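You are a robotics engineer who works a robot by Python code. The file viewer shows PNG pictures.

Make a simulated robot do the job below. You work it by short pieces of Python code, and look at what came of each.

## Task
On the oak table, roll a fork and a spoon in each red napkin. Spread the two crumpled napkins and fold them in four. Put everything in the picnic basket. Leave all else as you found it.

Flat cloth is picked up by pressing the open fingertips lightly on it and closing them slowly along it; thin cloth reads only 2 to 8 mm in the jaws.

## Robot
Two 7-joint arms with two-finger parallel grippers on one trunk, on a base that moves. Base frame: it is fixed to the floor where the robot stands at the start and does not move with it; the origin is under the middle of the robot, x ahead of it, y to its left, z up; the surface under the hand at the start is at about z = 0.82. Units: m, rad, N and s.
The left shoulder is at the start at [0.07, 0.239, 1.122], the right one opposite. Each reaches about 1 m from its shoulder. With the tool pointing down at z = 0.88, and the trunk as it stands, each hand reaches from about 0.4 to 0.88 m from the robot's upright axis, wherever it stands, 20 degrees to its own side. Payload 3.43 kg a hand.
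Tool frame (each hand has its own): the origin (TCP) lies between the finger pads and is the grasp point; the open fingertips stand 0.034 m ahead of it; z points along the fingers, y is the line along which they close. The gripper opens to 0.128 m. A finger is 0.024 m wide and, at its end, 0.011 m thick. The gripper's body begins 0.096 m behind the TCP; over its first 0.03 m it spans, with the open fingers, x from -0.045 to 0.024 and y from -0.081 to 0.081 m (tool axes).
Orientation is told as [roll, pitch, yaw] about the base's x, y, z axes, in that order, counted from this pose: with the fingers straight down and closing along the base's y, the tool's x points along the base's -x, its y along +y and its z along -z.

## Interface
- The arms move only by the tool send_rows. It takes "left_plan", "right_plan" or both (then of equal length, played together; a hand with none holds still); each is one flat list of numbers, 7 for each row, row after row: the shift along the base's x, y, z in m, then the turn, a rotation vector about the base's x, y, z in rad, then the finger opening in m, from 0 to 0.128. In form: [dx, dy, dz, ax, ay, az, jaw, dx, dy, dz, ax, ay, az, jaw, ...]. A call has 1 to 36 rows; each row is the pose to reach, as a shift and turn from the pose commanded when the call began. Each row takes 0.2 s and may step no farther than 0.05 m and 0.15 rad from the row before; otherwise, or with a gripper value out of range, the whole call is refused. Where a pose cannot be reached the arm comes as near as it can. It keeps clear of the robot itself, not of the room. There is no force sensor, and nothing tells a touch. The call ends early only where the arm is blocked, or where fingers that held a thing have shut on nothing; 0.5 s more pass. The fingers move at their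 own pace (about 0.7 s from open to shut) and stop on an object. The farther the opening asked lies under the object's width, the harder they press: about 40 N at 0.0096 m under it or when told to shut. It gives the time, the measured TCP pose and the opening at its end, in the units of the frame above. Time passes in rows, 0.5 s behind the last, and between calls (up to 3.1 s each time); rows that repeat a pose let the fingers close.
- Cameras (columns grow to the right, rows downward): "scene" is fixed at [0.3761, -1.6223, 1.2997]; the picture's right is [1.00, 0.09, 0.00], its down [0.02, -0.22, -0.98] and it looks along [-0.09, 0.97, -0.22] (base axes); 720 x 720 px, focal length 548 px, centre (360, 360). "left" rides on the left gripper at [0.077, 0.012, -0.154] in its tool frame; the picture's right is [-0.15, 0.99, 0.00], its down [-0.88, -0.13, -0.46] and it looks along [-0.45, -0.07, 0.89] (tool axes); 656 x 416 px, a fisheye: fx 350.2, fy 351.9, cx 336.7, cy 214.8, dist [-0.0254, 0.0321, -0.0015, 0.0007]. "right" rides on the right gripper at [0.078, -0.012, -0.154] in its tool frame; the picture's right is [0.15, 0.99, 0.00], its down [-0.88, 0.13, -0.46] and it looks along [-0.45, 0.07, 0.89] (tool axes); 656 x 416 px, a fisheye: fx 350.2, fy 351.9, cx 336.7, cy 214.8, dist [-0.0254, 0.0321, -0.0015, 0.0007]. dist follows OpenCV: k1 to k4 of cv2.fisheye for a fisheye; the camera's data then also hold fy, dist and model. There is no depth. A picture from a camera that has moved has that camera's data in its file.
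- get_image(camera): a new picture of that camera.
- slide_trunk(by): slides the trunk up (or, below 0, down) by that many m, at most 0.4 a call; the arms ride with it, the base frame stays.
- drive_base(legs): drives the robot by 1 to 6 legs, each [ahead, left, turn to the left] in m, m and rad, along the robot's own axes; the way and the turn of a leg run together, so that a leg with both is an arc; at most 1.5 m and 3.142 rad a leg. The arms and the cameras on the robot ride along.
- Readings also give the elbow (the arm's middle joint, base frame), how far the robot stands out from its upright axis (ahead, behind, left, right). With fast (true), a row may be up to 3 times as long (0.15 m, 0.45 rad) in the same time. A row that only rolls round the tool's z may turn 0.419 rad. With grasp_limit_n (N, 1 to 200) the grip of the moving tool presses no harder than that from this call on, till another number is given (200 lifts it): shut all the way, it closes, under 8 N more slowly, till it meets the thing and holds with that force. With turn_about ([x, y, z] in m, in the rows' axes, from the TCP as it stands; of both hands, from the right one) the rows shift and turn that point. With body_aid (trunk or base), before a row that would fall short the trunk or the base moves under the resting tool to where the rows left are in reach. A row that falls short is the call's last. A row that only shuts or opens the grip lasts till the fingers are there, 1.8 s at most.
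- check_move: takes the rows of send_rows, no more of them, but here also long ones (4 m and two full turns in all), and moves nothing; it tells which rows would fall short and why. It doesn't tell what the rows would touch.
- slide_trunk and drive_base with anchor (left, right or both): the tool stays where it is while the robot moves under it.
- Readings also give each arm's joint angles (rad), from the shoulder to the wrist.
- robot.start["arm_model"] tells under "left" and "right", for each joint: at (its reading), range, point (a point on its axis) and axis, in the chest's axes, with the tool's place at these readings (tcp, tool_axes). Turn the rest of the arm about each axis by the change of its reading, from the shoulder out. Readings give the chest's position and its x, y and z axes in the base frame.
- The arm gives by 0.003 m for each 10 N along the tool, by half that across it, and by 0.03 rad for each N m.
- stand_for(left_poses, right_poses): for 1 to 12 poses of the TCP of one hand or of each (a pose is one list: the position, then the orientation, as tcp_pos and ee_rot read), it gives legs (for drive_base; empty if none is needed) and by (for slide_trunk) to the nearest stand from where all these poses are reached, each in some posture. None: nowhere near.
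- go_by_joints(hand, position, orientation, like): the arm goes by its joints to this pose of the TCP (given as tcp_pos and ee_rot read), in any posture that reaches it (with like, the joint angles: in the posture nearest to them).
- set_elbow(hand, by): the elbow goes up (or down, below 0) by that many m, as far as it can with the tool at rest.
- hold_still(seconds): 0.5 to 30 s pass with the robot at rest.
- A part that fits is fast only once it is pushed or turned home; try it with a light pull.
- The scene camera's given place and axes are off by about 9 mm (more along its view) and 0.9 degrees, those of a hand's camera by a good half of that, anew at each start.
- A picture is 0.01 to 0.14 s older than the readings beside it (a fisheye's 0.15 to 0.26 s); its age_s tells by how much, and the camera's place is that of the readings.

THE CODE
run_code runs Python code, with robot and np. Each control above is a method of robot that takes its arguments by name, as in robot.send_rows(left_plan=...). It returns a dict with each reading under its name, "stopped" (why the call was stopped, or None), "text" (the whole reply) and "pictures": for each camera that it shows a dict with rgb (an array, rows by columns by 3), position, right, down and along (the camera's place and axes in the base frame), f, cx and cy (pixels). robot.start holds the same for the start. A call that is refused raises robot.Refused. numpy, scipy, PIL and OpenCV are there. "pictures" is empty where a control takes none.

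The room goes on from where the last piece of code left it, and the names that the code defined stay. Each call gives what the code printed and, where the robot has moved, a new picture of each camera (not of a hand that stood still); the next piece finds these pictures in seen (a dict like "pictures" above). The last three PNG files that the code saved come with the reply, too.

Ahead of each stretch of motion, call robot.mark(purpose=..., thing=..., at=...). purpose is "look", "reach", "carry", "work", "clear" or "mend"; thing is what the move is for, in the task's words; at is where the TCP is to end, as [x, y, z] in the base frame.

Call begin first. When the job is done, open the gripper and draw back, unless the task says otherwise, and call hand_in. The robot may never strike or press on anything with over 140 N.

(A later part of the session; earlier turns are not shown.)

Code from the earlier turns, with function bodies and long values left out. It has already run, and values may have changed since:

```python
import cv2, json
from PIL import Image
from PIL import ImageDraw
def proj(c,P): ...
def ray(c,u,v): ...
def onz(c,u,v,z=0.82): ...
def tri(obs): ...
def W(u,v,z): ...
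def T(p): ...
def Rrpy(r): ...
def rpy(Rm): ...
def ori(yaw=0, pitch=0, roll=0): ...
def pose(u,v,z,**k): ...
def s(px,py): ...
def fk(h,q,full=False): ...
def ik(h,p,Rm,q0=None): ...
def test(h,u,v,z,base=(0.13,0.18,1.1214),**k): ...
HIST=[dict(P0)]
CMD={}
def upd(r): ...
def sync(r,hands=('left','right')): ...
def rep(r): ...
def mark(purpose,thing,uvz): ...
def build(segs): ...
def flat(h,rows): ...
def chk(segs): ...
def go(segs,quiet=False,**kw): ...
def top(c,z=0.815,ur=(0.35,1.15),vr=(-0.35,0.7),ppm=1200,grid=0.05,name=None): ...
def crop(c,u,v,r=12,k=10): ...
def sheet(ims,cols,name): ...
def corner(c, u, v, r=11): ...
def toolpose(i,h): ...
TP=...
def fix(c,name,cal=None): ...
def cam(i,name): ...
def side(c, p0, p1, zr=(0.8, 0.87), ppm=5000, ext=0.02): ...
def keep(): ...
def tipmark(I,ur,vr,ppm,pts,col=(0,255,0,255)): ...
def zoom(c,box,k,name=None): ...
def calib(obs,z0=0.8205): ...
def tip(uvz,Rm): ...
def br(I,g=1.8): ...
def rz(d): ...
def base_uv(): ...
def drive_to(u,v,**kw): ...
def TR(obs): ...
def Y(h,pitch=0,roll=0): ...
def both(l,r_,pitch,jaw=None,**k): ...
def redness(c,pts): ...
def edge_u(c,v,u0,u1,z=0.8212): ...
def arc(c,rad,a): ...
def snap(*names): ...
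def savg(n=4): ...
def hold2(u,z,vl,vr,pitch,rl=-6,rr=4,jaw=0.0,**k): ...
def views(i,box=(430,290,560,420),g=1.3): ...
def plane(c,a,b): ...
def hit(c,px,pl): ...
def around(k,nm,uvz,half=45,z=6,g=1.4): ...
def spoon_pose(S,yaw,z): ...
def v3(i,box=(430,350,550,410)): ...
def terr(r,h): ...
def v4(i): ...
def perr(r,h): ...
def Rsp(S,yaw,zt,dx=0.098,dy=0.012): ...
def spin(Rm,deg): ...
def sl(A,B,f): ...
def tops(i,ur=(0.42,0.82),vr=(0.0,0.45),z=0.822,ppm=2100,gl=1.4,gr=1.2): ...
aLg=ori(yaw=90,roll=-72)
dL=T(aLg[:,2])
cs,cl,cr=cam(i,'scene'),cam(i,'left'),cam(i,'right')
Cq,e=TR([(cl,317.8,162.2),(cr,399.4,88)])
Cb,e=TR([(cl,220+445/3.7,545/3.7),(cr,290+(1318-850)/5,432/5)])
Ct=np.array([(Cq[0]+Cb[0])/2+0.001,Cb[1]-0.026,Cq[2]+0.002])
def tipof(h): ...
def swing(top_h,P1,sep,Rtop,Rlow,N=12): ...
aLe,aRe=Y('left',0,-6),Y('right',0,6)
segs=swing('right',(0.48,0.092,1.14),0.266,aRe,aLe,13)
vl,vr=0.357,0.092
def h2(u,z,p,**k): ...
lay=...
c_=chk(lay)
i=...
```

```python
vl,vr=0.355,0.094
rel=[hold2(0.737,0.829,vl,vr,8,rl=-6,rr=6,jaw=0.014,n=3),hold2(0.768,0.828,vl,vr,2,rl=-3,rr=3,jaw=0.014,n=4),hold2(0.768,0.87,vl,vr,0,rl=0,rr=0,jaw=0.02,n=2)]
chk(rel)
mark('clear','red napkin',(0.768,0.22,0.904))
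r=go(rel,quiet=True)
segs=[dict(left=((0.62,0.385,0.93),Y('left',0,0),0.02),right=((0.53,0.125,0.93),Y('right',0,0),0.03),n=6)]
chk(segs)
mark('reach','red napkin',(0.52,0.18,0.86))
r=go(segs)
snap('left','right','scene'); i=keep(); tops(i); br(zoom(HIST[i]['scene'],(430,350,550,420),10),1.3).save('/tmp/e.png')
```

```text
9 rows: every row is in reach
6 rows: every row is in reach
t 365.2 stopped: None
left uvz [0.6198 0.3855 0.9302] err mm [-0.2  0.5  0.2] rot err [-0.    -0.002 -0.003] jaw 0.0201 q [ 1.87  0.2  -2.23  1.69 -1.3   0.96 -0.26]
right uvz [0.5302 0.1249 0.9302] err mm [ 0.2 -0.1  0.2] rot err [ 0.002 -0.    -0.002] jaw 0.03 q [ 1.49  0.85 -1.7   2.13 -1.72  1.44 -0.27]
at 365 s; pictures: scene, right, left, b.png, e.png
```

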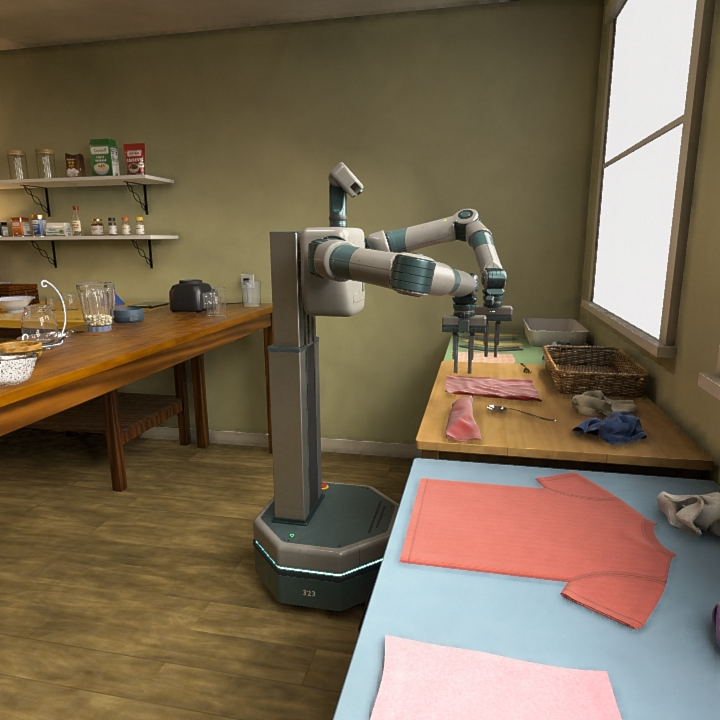

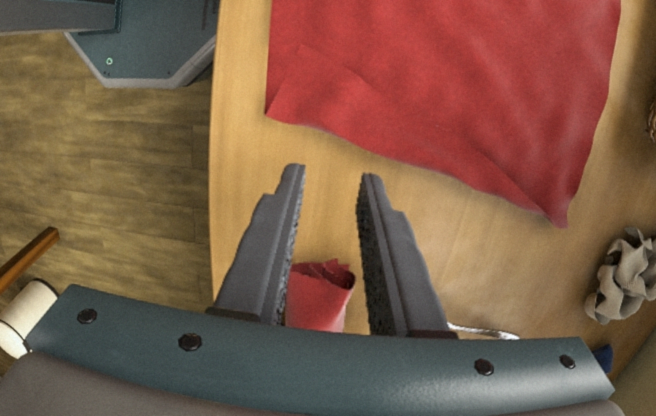

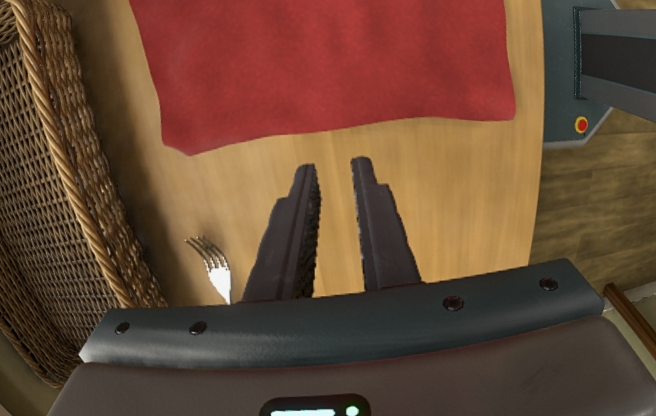

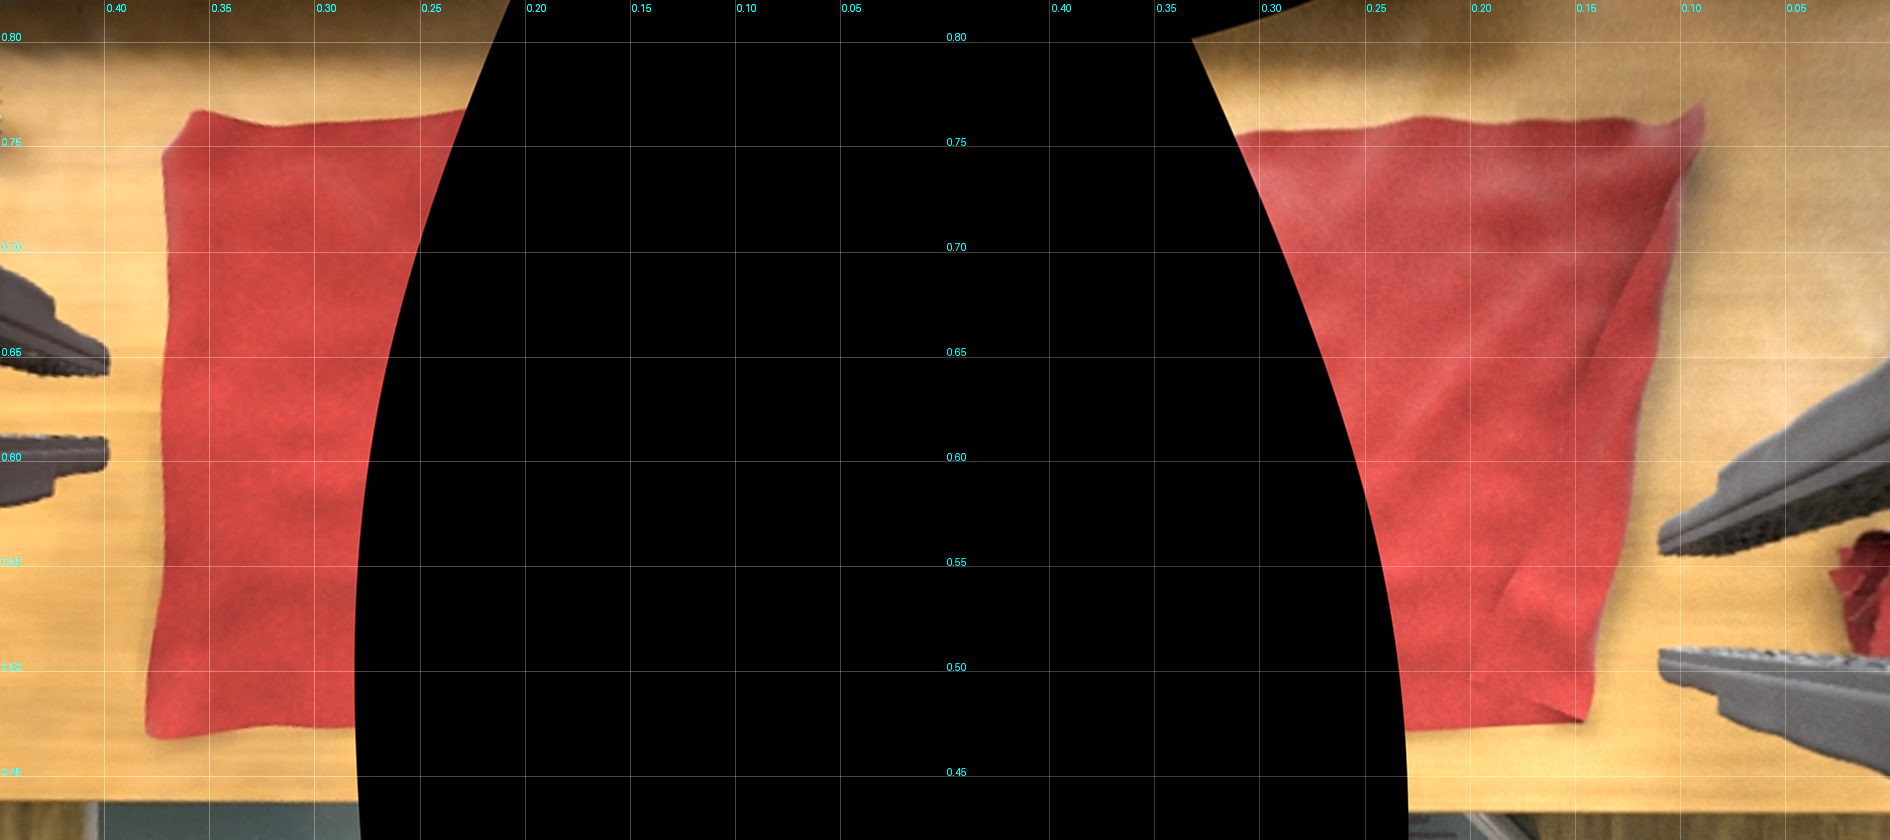

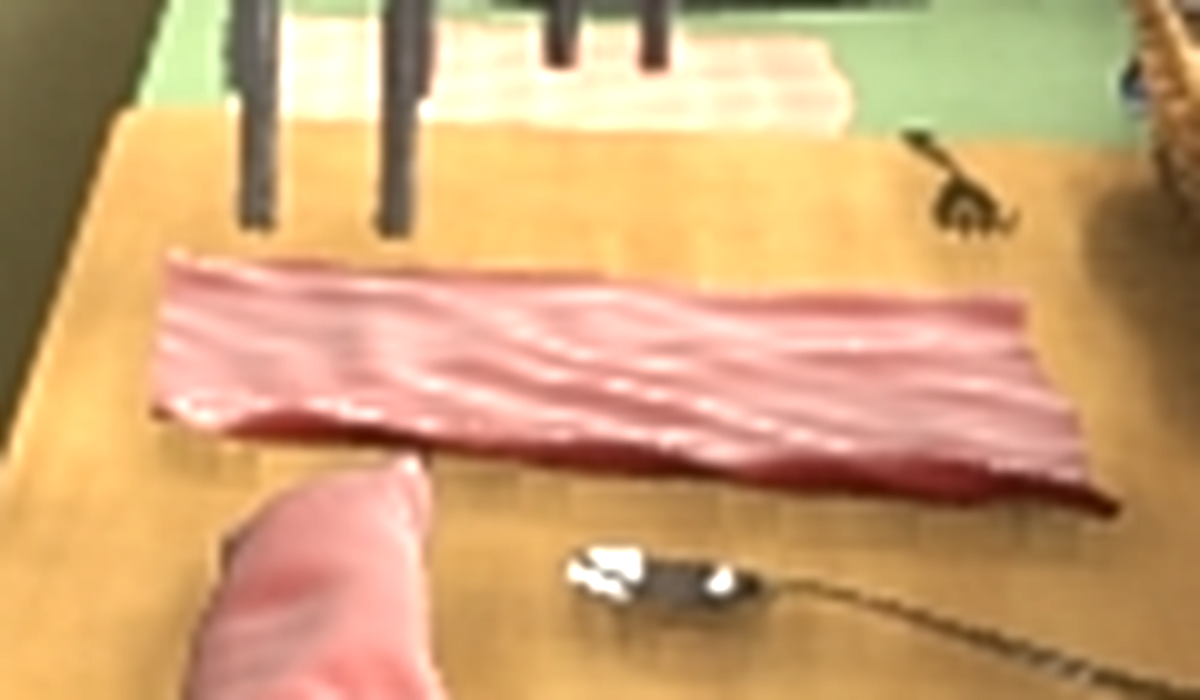

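```python
def enh(c,ur,vr,z=0.826,ppm=4500,grid=0.02,lo=2,hi=98,blur=1.2):
    I=np.array(top(c,z,ur,vr,ppm,None)).astype(float); g=cv2.GaussianBlur(I[...,0],(0,0),blur)
    m=(I[...,0]>1.6*I[...,1])
    a,b=np.percentile(g[m],[lo,hi]); G=np.clip((g-a)/(b-a),0,1)*255
    O=Image.fromarray(np.where(m[...,None],np.stack([G]*3,-1),I).astype(np.uint8)); D=ImageDraw.Draw(O,'RGBA')
    for x in np.arange(np.ceil(ur[0]/grid)*grid,ur[1],grid): r_=(ur[1]-x)*ppm; D.line([(0,r_),(O.width,r_)],fill=(0,255,255,50)); D.text((2,r_-11),'%.2f'%x,fill=(0,255,255,255))
    for y in np.arange(np.ceil(vr[0]/grid)*grid,vr[1],grid): q=(vr[1]-y)*ppm; D.line([(q,0),(q,O.height)],fill=(0,255,255,50)); D.text((q+2,2),'%.2f'%y,fill=(0,255,255,255))
    return O
acc=[]
for k in range(6):
    snap('right'); acc.append(seen['right']['rgb'].astype(float))
c_=dict(cam(i,'right')); c_['rgb']=np.mean(acc,0).astype(np.uint8)
sheet([enh(c_,(0.45,0.66),(0.09,0.25)),enh(cam(i-1,'right'),(0.45,0.66),(0.09,0.25))],2,'/tmp/a.png')
```

```text
at 365 s; pictures: a.png
```

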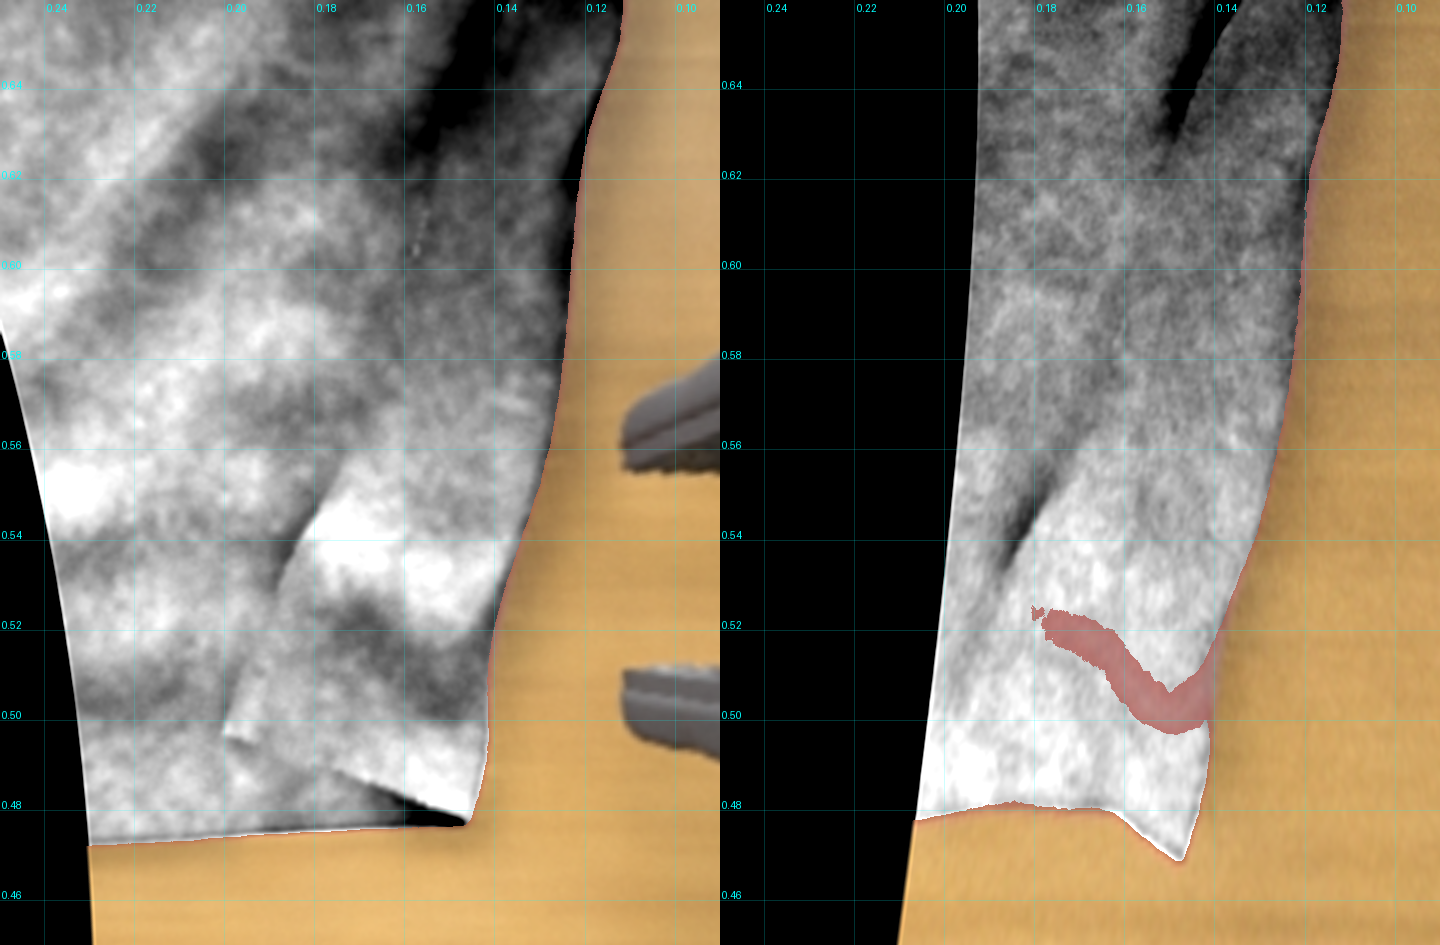

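```python
aW=Y('right',0,25); aPn=Y('left',0,-8)
# lowest edge of the tilted fingertip lies 0.011 m towards +v... work it out
def low_edge(Rm):
    pts=[T(Rm@np.array([sx*0.012,sy*0.011,0.034])) for sx in(-1,1) for sy in(-1,1)]
    z=min(p[2] for p in pts); return np.mean([p for p in pts if p[2]<z+1e-4],0)
print(low_edge(aW),low_edge(aPn))
def at_low(p,Rm): return tuple(np.array(p)-low_edge(Rm))
segs=[dict(left=(at_low((0.497,0.345,0.85),aPn),aPn,0.0),right=(at_low((0.511,0.183,0.85),aW),aW,0.0),n=5),
      dict(left=(at_low((0.497,0.345,0.8203),aPn),aPn,0.0),right=(at_low((0.511,0.183,0.8212),aW),aW,0.0),n=4),
      dict(right=(at_low((0.500,0.135,0.8212),aW),aW,0.0),n=6)]
chk(segs)
mark('work','red napkin',at_low((0.488,0.085,0.8212),aW))
r=go(segs)
snap('left','right','scene'); i=keep(); tops(i); br(zoom(HIST[i]['scene'],(430,350,550,420),10),1.3).save('/tmp/e.png')
```

```text
[ 2.60208521e-18  3.49332745e-03 -3.58858839e-02] [ 1.73472348e-18  7.15133139e-03 -3.53391915e-02]
15 rows: every row is in reach
t 369.3 stopped: None
left uvz [0.4969 0.338  0.8562] err mm [-0.1  0.1  0.6] rot err [-0.     0.002 -0.002] jaw 0.0 q [ 1.73  0.18 -2.22  1.99 -1.73  0.8   0.26]
right uvz [0.4993 0.1319 0.8577] err mm [-0.7  0.4  0.6] rot err [0.004 0.    0.   ] jaw 0.0 q [ 1.22  1.05 -1.65  2.11 -1.69  0.95 -0.56]
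at 369 s; pictures: scene, right, left, b.png, e.png
```

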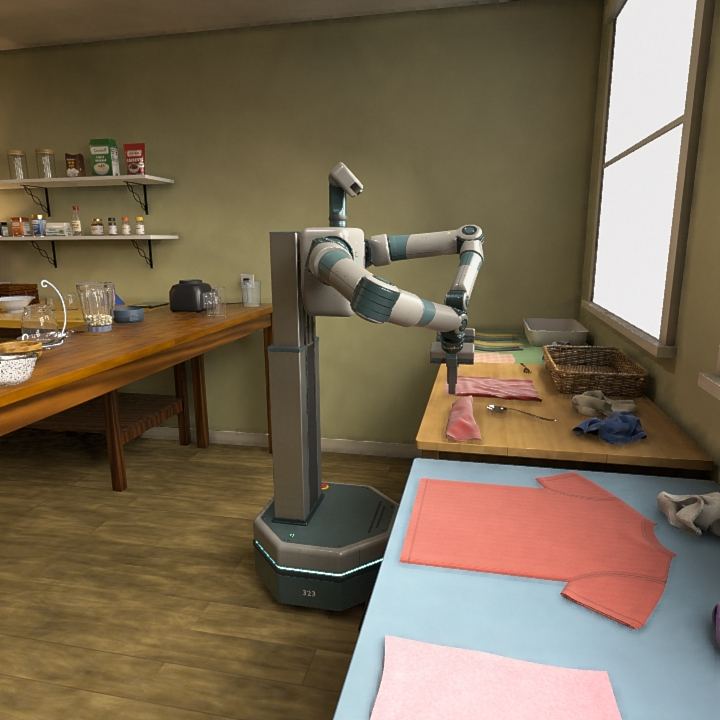

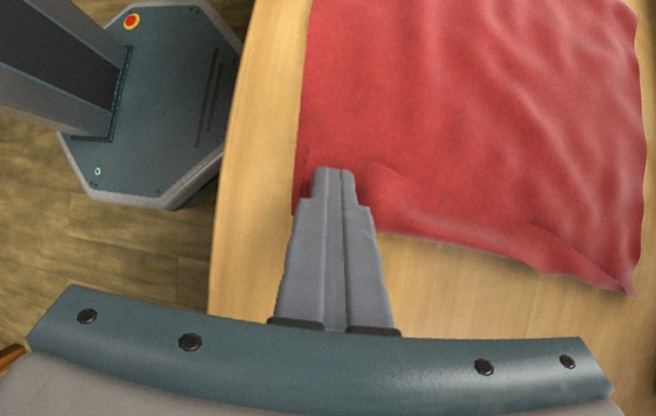

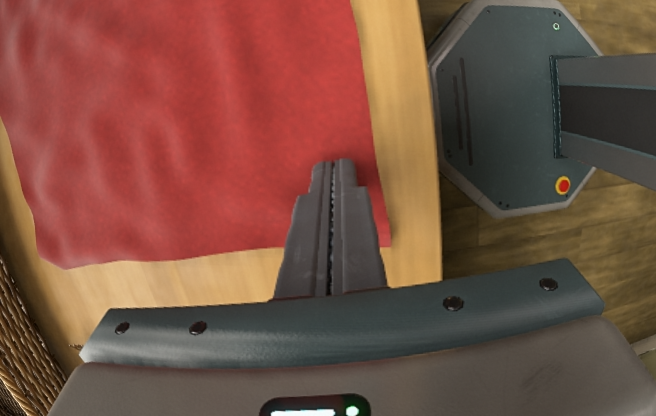

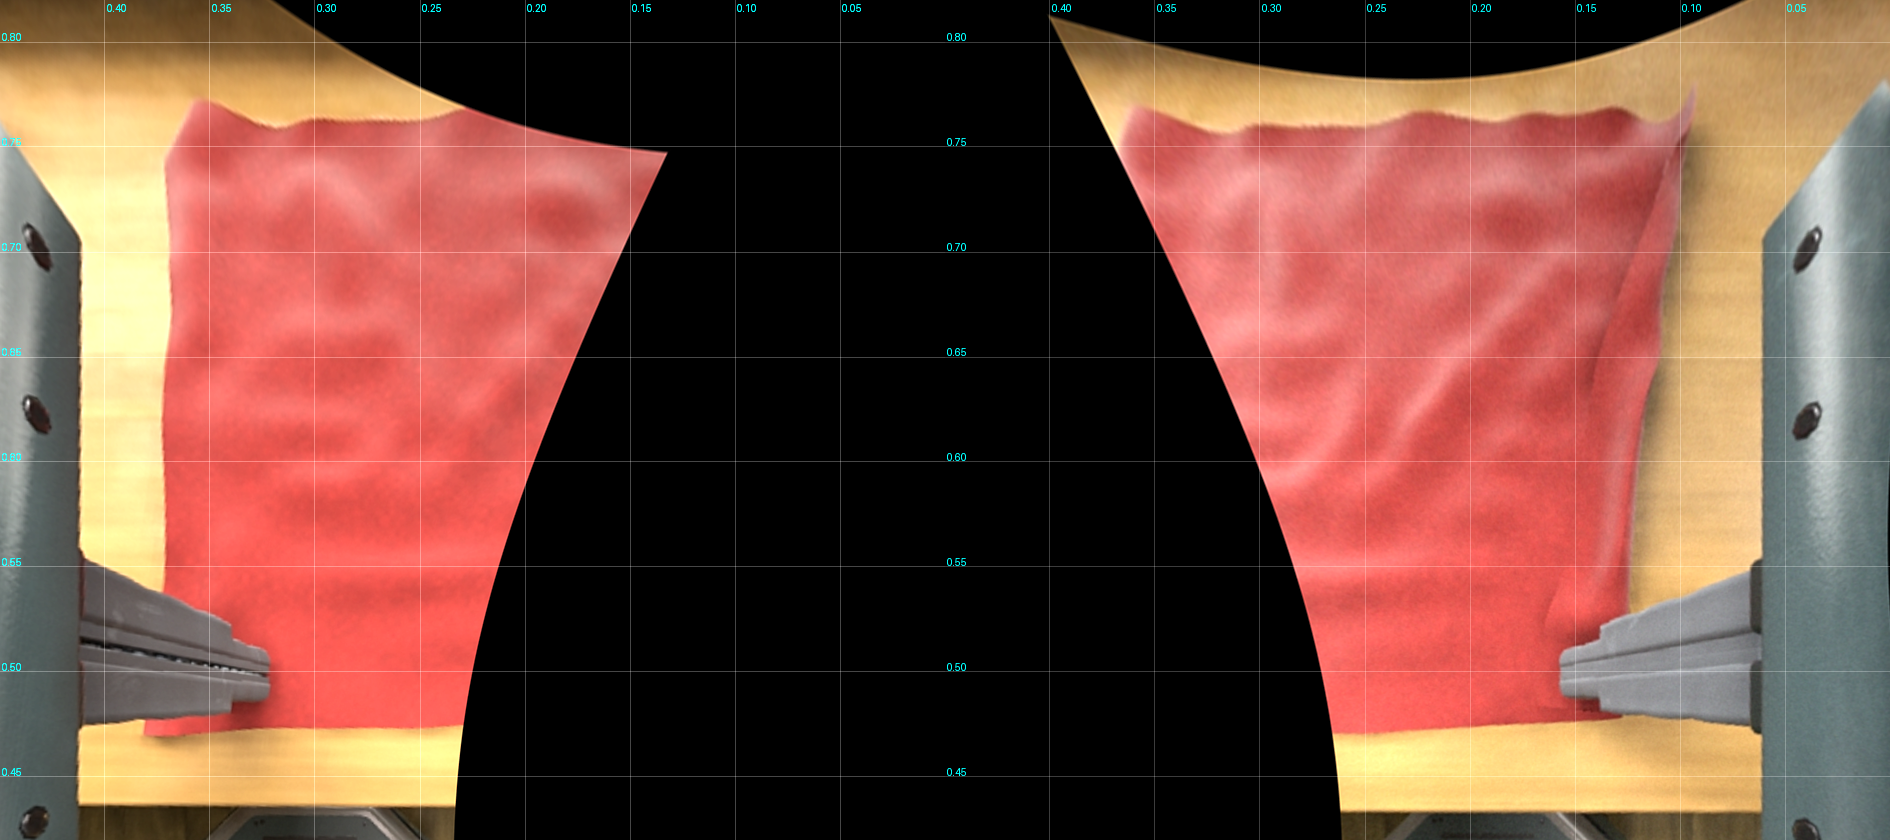

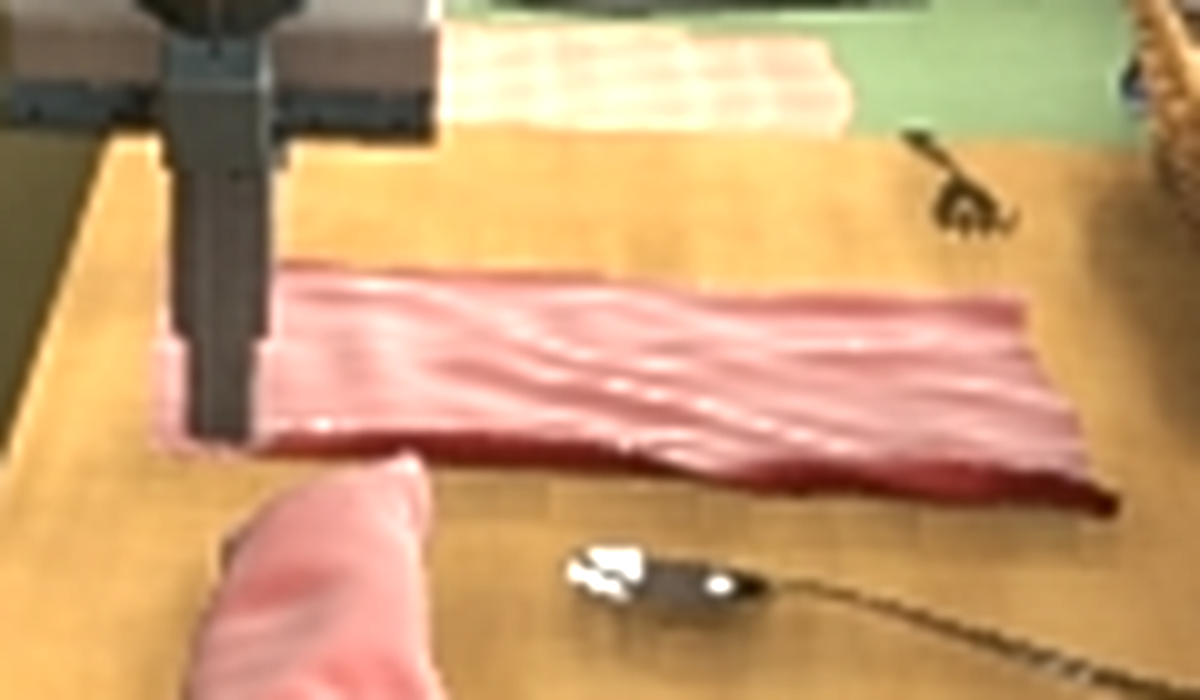

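```python
segs=[dict(right=(at_low((0.500,0.140,0.833),aW),aW,0.0),n=1),
      dict(right=(at_low((0.499,0.160,0.833),aW),aW,0.0),n=2),
      dict(right=(at_low((0.499,0.160,0.8200),aW),aW,0.0),n=3),
      dict(right=(at_low((0.492,0.072,0.8200),aW),aW,0.0),n=10),
      dict(right=(at_low((0.495,0.065,0.86),aW),aW,0.0),n=2)]
chk(segs)
mark('work','red napkin',at_low((0.492,0.072,0.82),aW))
r=go(segs)
snap('left','right','scene'); i=keep(); tops(i); br(zoom(HIST[i]['scene'],(430,350,550,420),10),1.3).save('/tmp/e.png')
```

```text
18 rows: every row is in reach
t 373.5 stopped: None
left uvz [0.4968 0.3379 0.8562] err mm [-0.2  0.   0.6] rot err [-0.     0.002 -0.002] jaw 0.0 q [ 1.73  0.18 -2.22  1.99 -1.73  0.8   0.25]
right uvz [0.4946 0.0617 0.8956] err mm [-0.4  0.2 -0.3] rot err [0.004 0.    0.   ] jaw 0.0 q [ 1.26  1.22 -1.6   2.11 -1.52  1.02 -0.77]
at 373 s; pictures: scene, right, b.png, e.png
```

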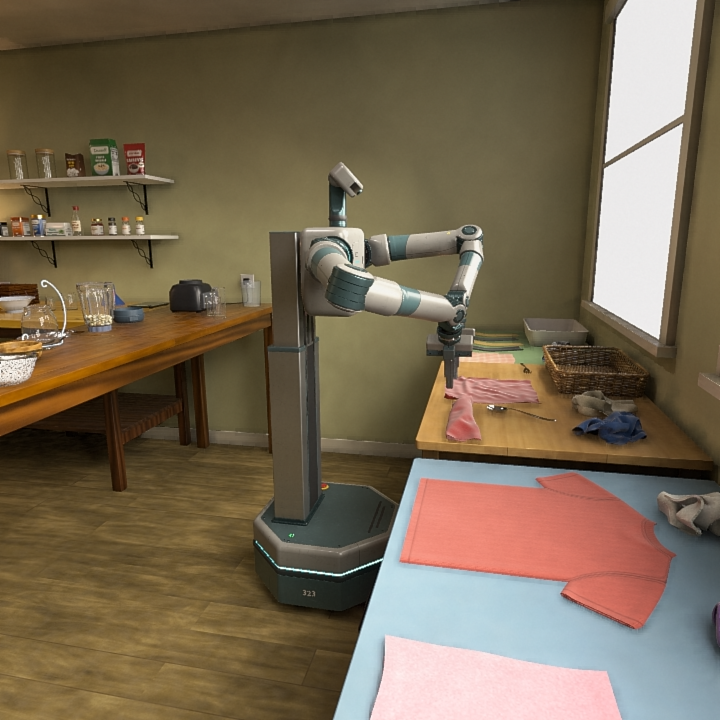

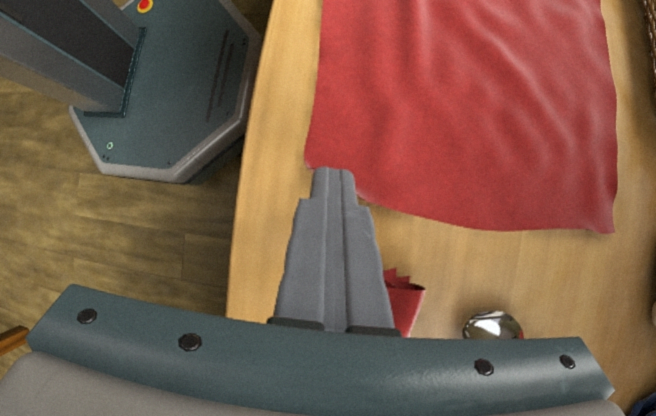

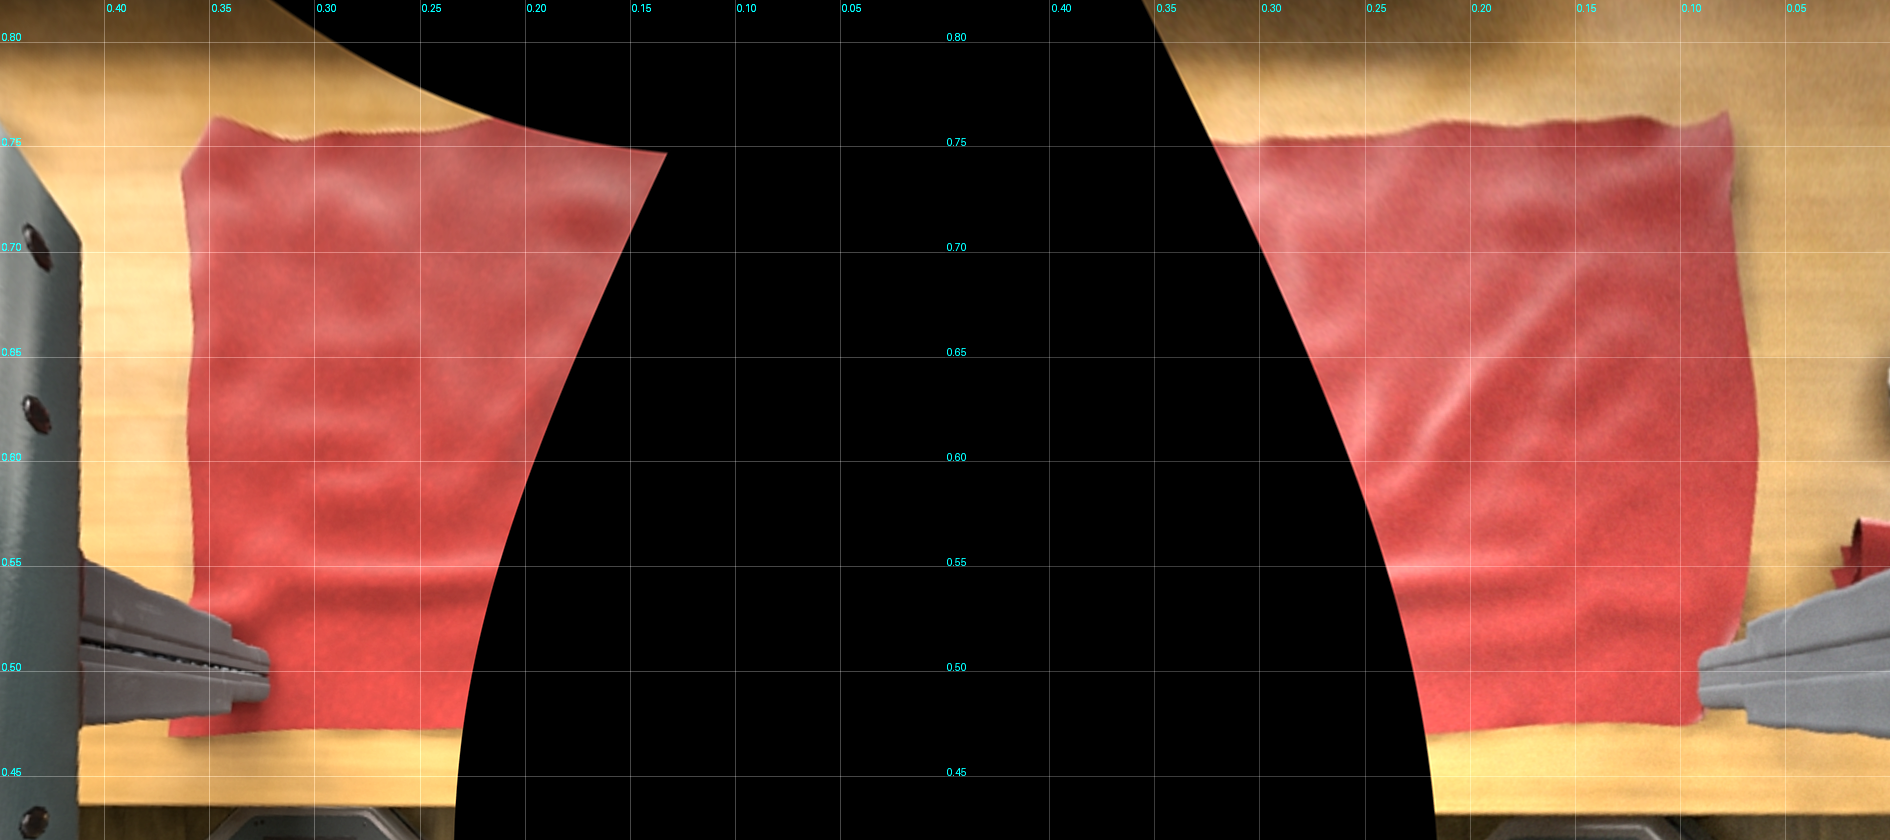

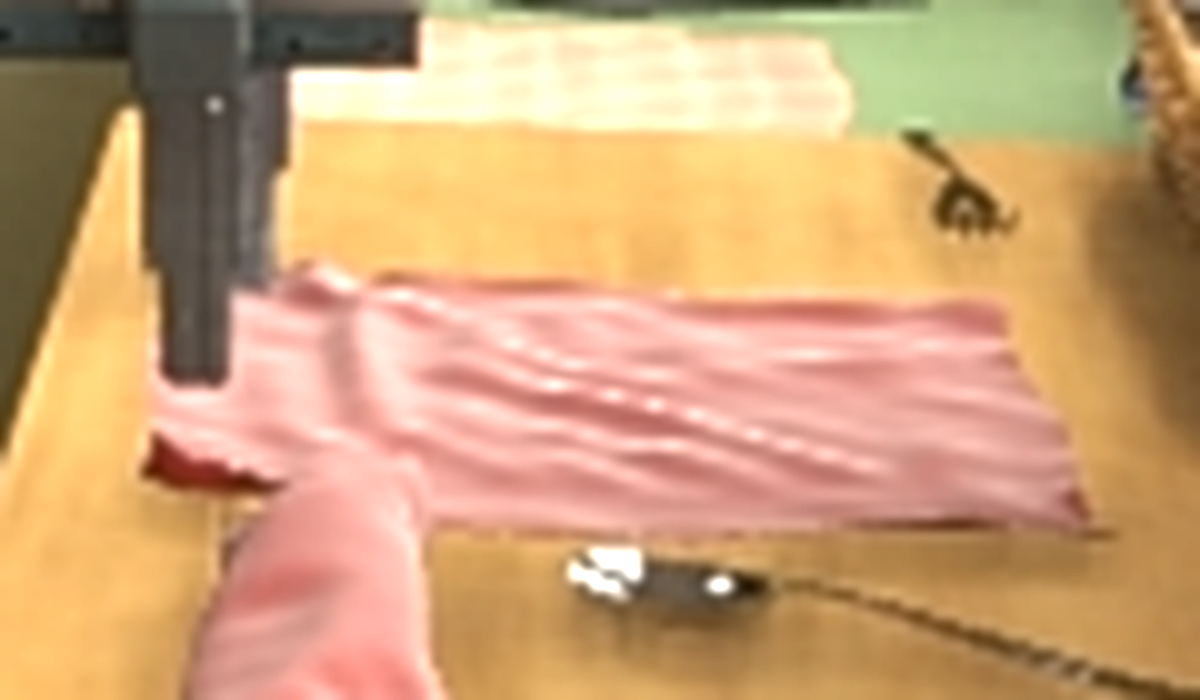

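```python
c_=cam(len(HIST)-6,'right')
for k in range(len(HIST)-8,len(HIST)): print(k,np.round(T(TP[k]['right'][0]),3))
kk=[k for k in range(len(HIST)-8,len(HIST)) if abs(T(TP[k]['right'][0])[2]-1.1736)<0.002][0]
c_=cam(kk,'right'); sa=T(onz(c_,401,209,0.83)); sb=T(onz(c_,489.5,249,0.823)); print(sa,sb,np.linalg.norm(sa-sb))
ds=(sb-sa)[:2]/np.linalg.norm((sb-sa)[:2]); ang=np.degrees(np.arctan2(ds[1],ds[0])); gs=sa[:2]+0.105*ds; print(ang,gs)
aS=ori(yaw=ang-180); aF=ori(yaw=94)
segs=[dict(left=((0.51,0.35,0.90),Y('left',0,0),0.01),right=((0.52,0.05,0.93),ori(yaw=-95,roll=15),0.01),n=2),
      dict(left=((0.743,0.545,0.915),aF,0.024),right=((gs[0],gs[1],0.915),aS,0.024),n=8)]
chk(segs)
mark('reach','spoon and fork',(gs[0],gs[1],0.855))
r=go(segs)
snap('left','right','scene'); i=keep()
sheet([br(top(cam(i,'left'),0.831,(0.66,0.82),(0.42,0.65),3500,0.02),1.5),br(top(cam(i,'right'),0.831,(0.58,0.81),(-0.14,0.04),3500,0.02),1.3)],2,'/tmp/b.png')
```

```text
73 [0.58  0.218 1.279]
74 [0.58  0.217 1.279]
75 [0.58  0.217 1.279]
76 [0.48  0.09  1.174]
77 [0.739 0.089 0.866]
78 [0.53  0.125 0.93 ]
79 [0.499 0.132 0.858]
80 [0.495 0.062 0.896]
[ 0.60688228 -0.01258209  0.83      ] [ 0.78545001 -0.06394912  0.823     ] 0.18594086180648653
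-16.04848185376989 [ 0.70779024 -0.04160941]
15 rows: every row is in reach
t 377.0 stopped: None
left uvz [0.7426 0.5451 0.9152] err mm [-0.4  0.1  0.2] rot err [ 0.002  0.005 -0.007] jaw 0.0231 q [ 1.74  0.41 -2.18  1.31 -1.25  1.11 -0.73]
right uvz [ 0.7078 -0.0411  0.915 ] err mm [-0.   0.5  0. ] rot err [ 0.001  0.002 -0.003] jaw 0.0231 q [ 1.45  0.85 -1.62  1.4  -1.63  1.42  0.84]
at 377 s; pictures: scene, right, left, b.png
```

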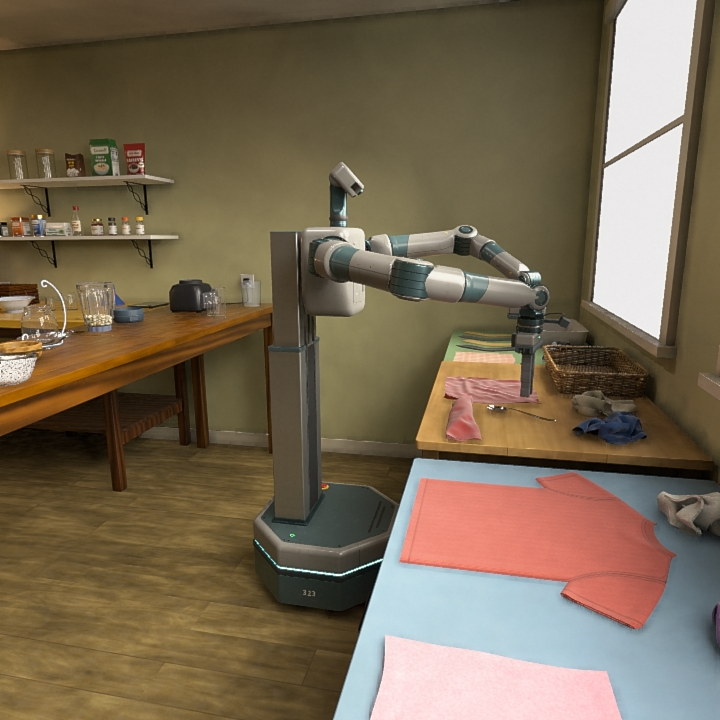

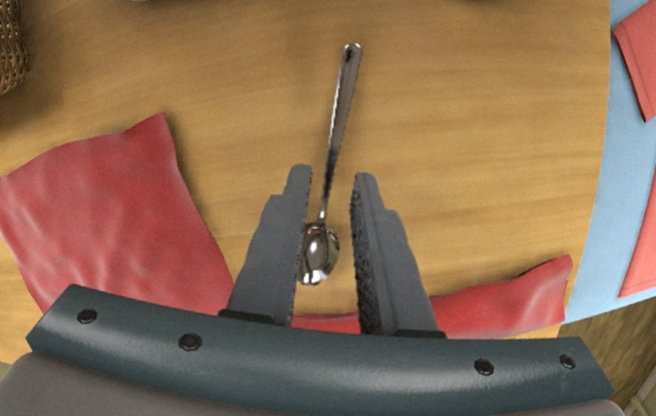

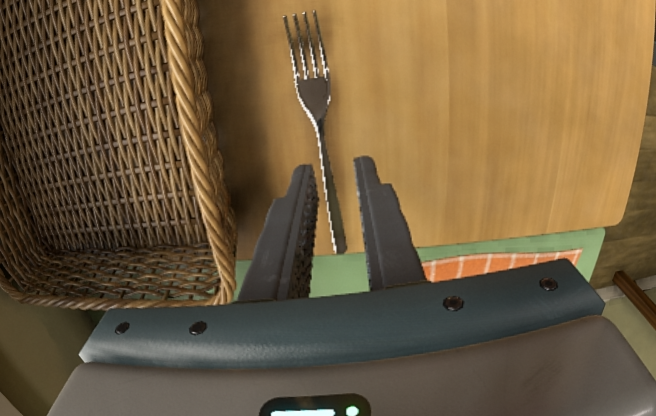

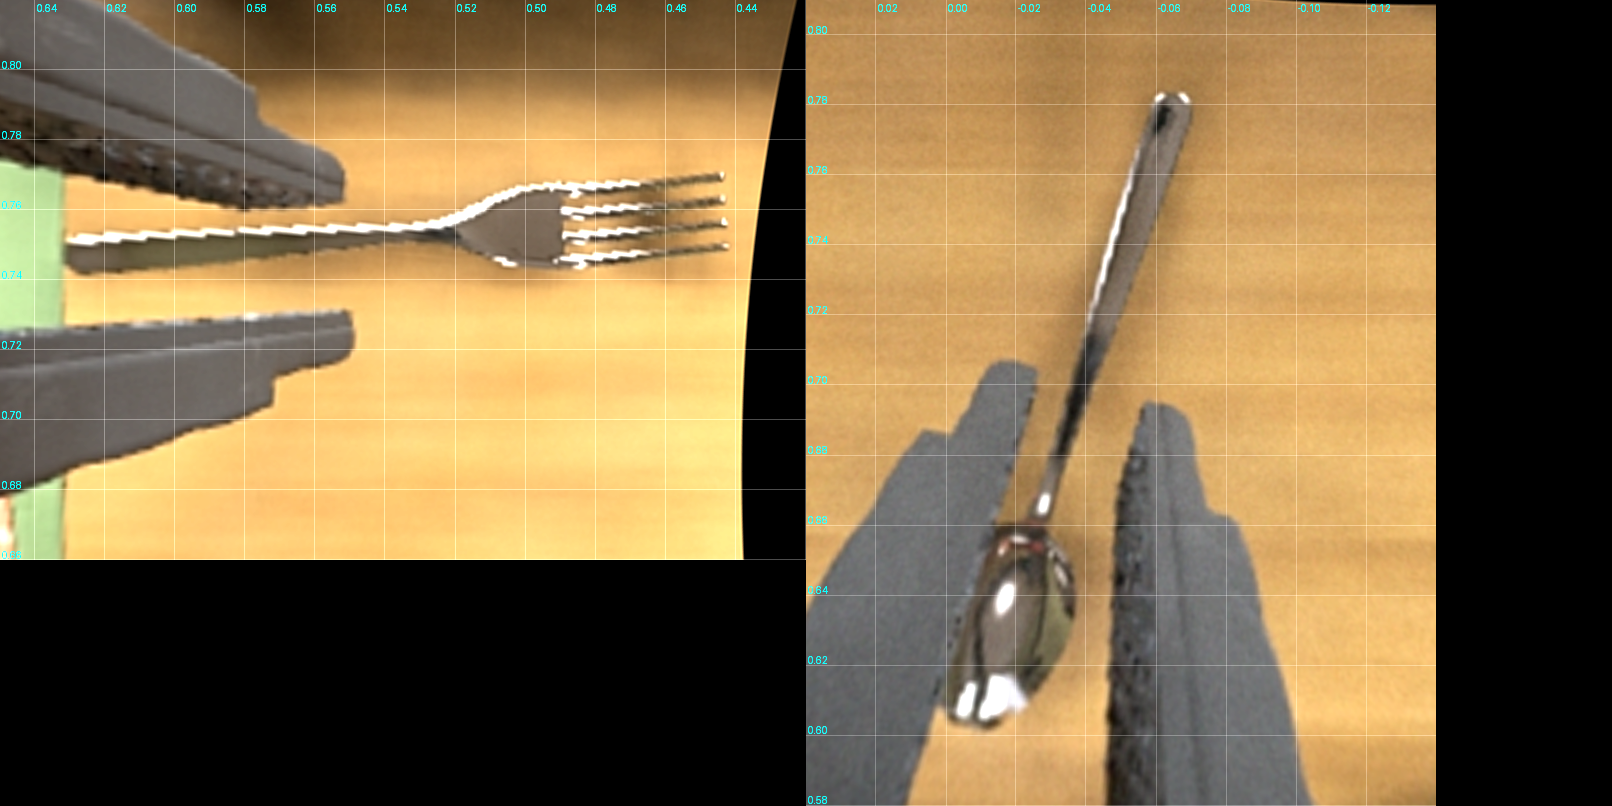

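```python
aS=ori(yaw=-197.2); aF=ori(yaw=93.7)
gL=(0.7520,0.556,0.8545); gR=(0.7020,-0.0402,0.8548)
r=go([dict(left=((gL[0],gL[1],0.88),aF,0.02),right=((gR[0],gR[1],0.88),aS,0.02),n=2),dict(left=(gL,aF,0.019),right=(gR,aS,0.019),n=3)],quiet=True)
r=go([dict(left=(None,None,0.016),right=(None,None,0.016),n=1),dict(left=(None,None,0.0),right=(None,None,0.0),n=5),dict(left=(None,None,0.0),right=(None,None,0.0),n=1)],grasp_limit_n=7)
if 0.004<r['left_grip_width']<0.013 and 0.004<r['right_grip_width']<0.013:
    segs=[dict(left=((0.745,0.556,0.895),aF,0.0),right=((0.70,-0.035,0.90),aS,0.0),n=3),
          dict(left=((0.62,0.50,0.92),Y('left'),0.0),right=((0.553,0.232,0.895),Y('right'),0.0),n=14),
          dict(right=((0.553,0.232,0.8585),Y('right'),0.0),n=4)]
    chk(segs)
    mark('carry','spoon',(0.553,0.232,0.8585))
    r=go(segs)
    snap('left','right','scene'); i=keep(); tops(i,z=0.828); br(zoom(HIST[i]['scene'],(430,350,550,420),10),1.3).save('/tmp/e.png')
```

```text
t 380.6 stopped: None
left uvz [0.7518 0.5565 0.8543] err mm [-0.2  0.5 -0.2] rot err [ 0.     0.    -0.002] jaw 0.0076 q [ 1.63  0.39 -2.18  1.22 -1.29  1.05 -0.78]
right uvz [ 0.702  -0.0399  0.8545] err mm [-0.   0.3 -0.3] rot err [ 0.003  0.004 -0.002] jaw 0.0076 q [ 1.36  0.83 -1.63  1.36 -1.67  1.33  0.85]
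21 rows: every row is in reach
t 386.0 stopped: None
left uvz [0.6203 0.5004 0.9199] err mm [ 0.3  0.4 -0.1] rot err [0.    0.    0.004] jaw 0.0076 q [ 1.81  0.48 -2.17  1.8  -1.46  1.06 -0.35]
right uvz [0.5528 0.2332 0.8589] err mm [-0.2  1.2  0.4] rot err [-0.002 -0.002  0.   ] jaw 0.0076 q [ 1.4   0.56 -1.77  1.95 -1.82  1.36 -0.13]
at 386 s; pictures: scene, right, left, b.png, e.png
```

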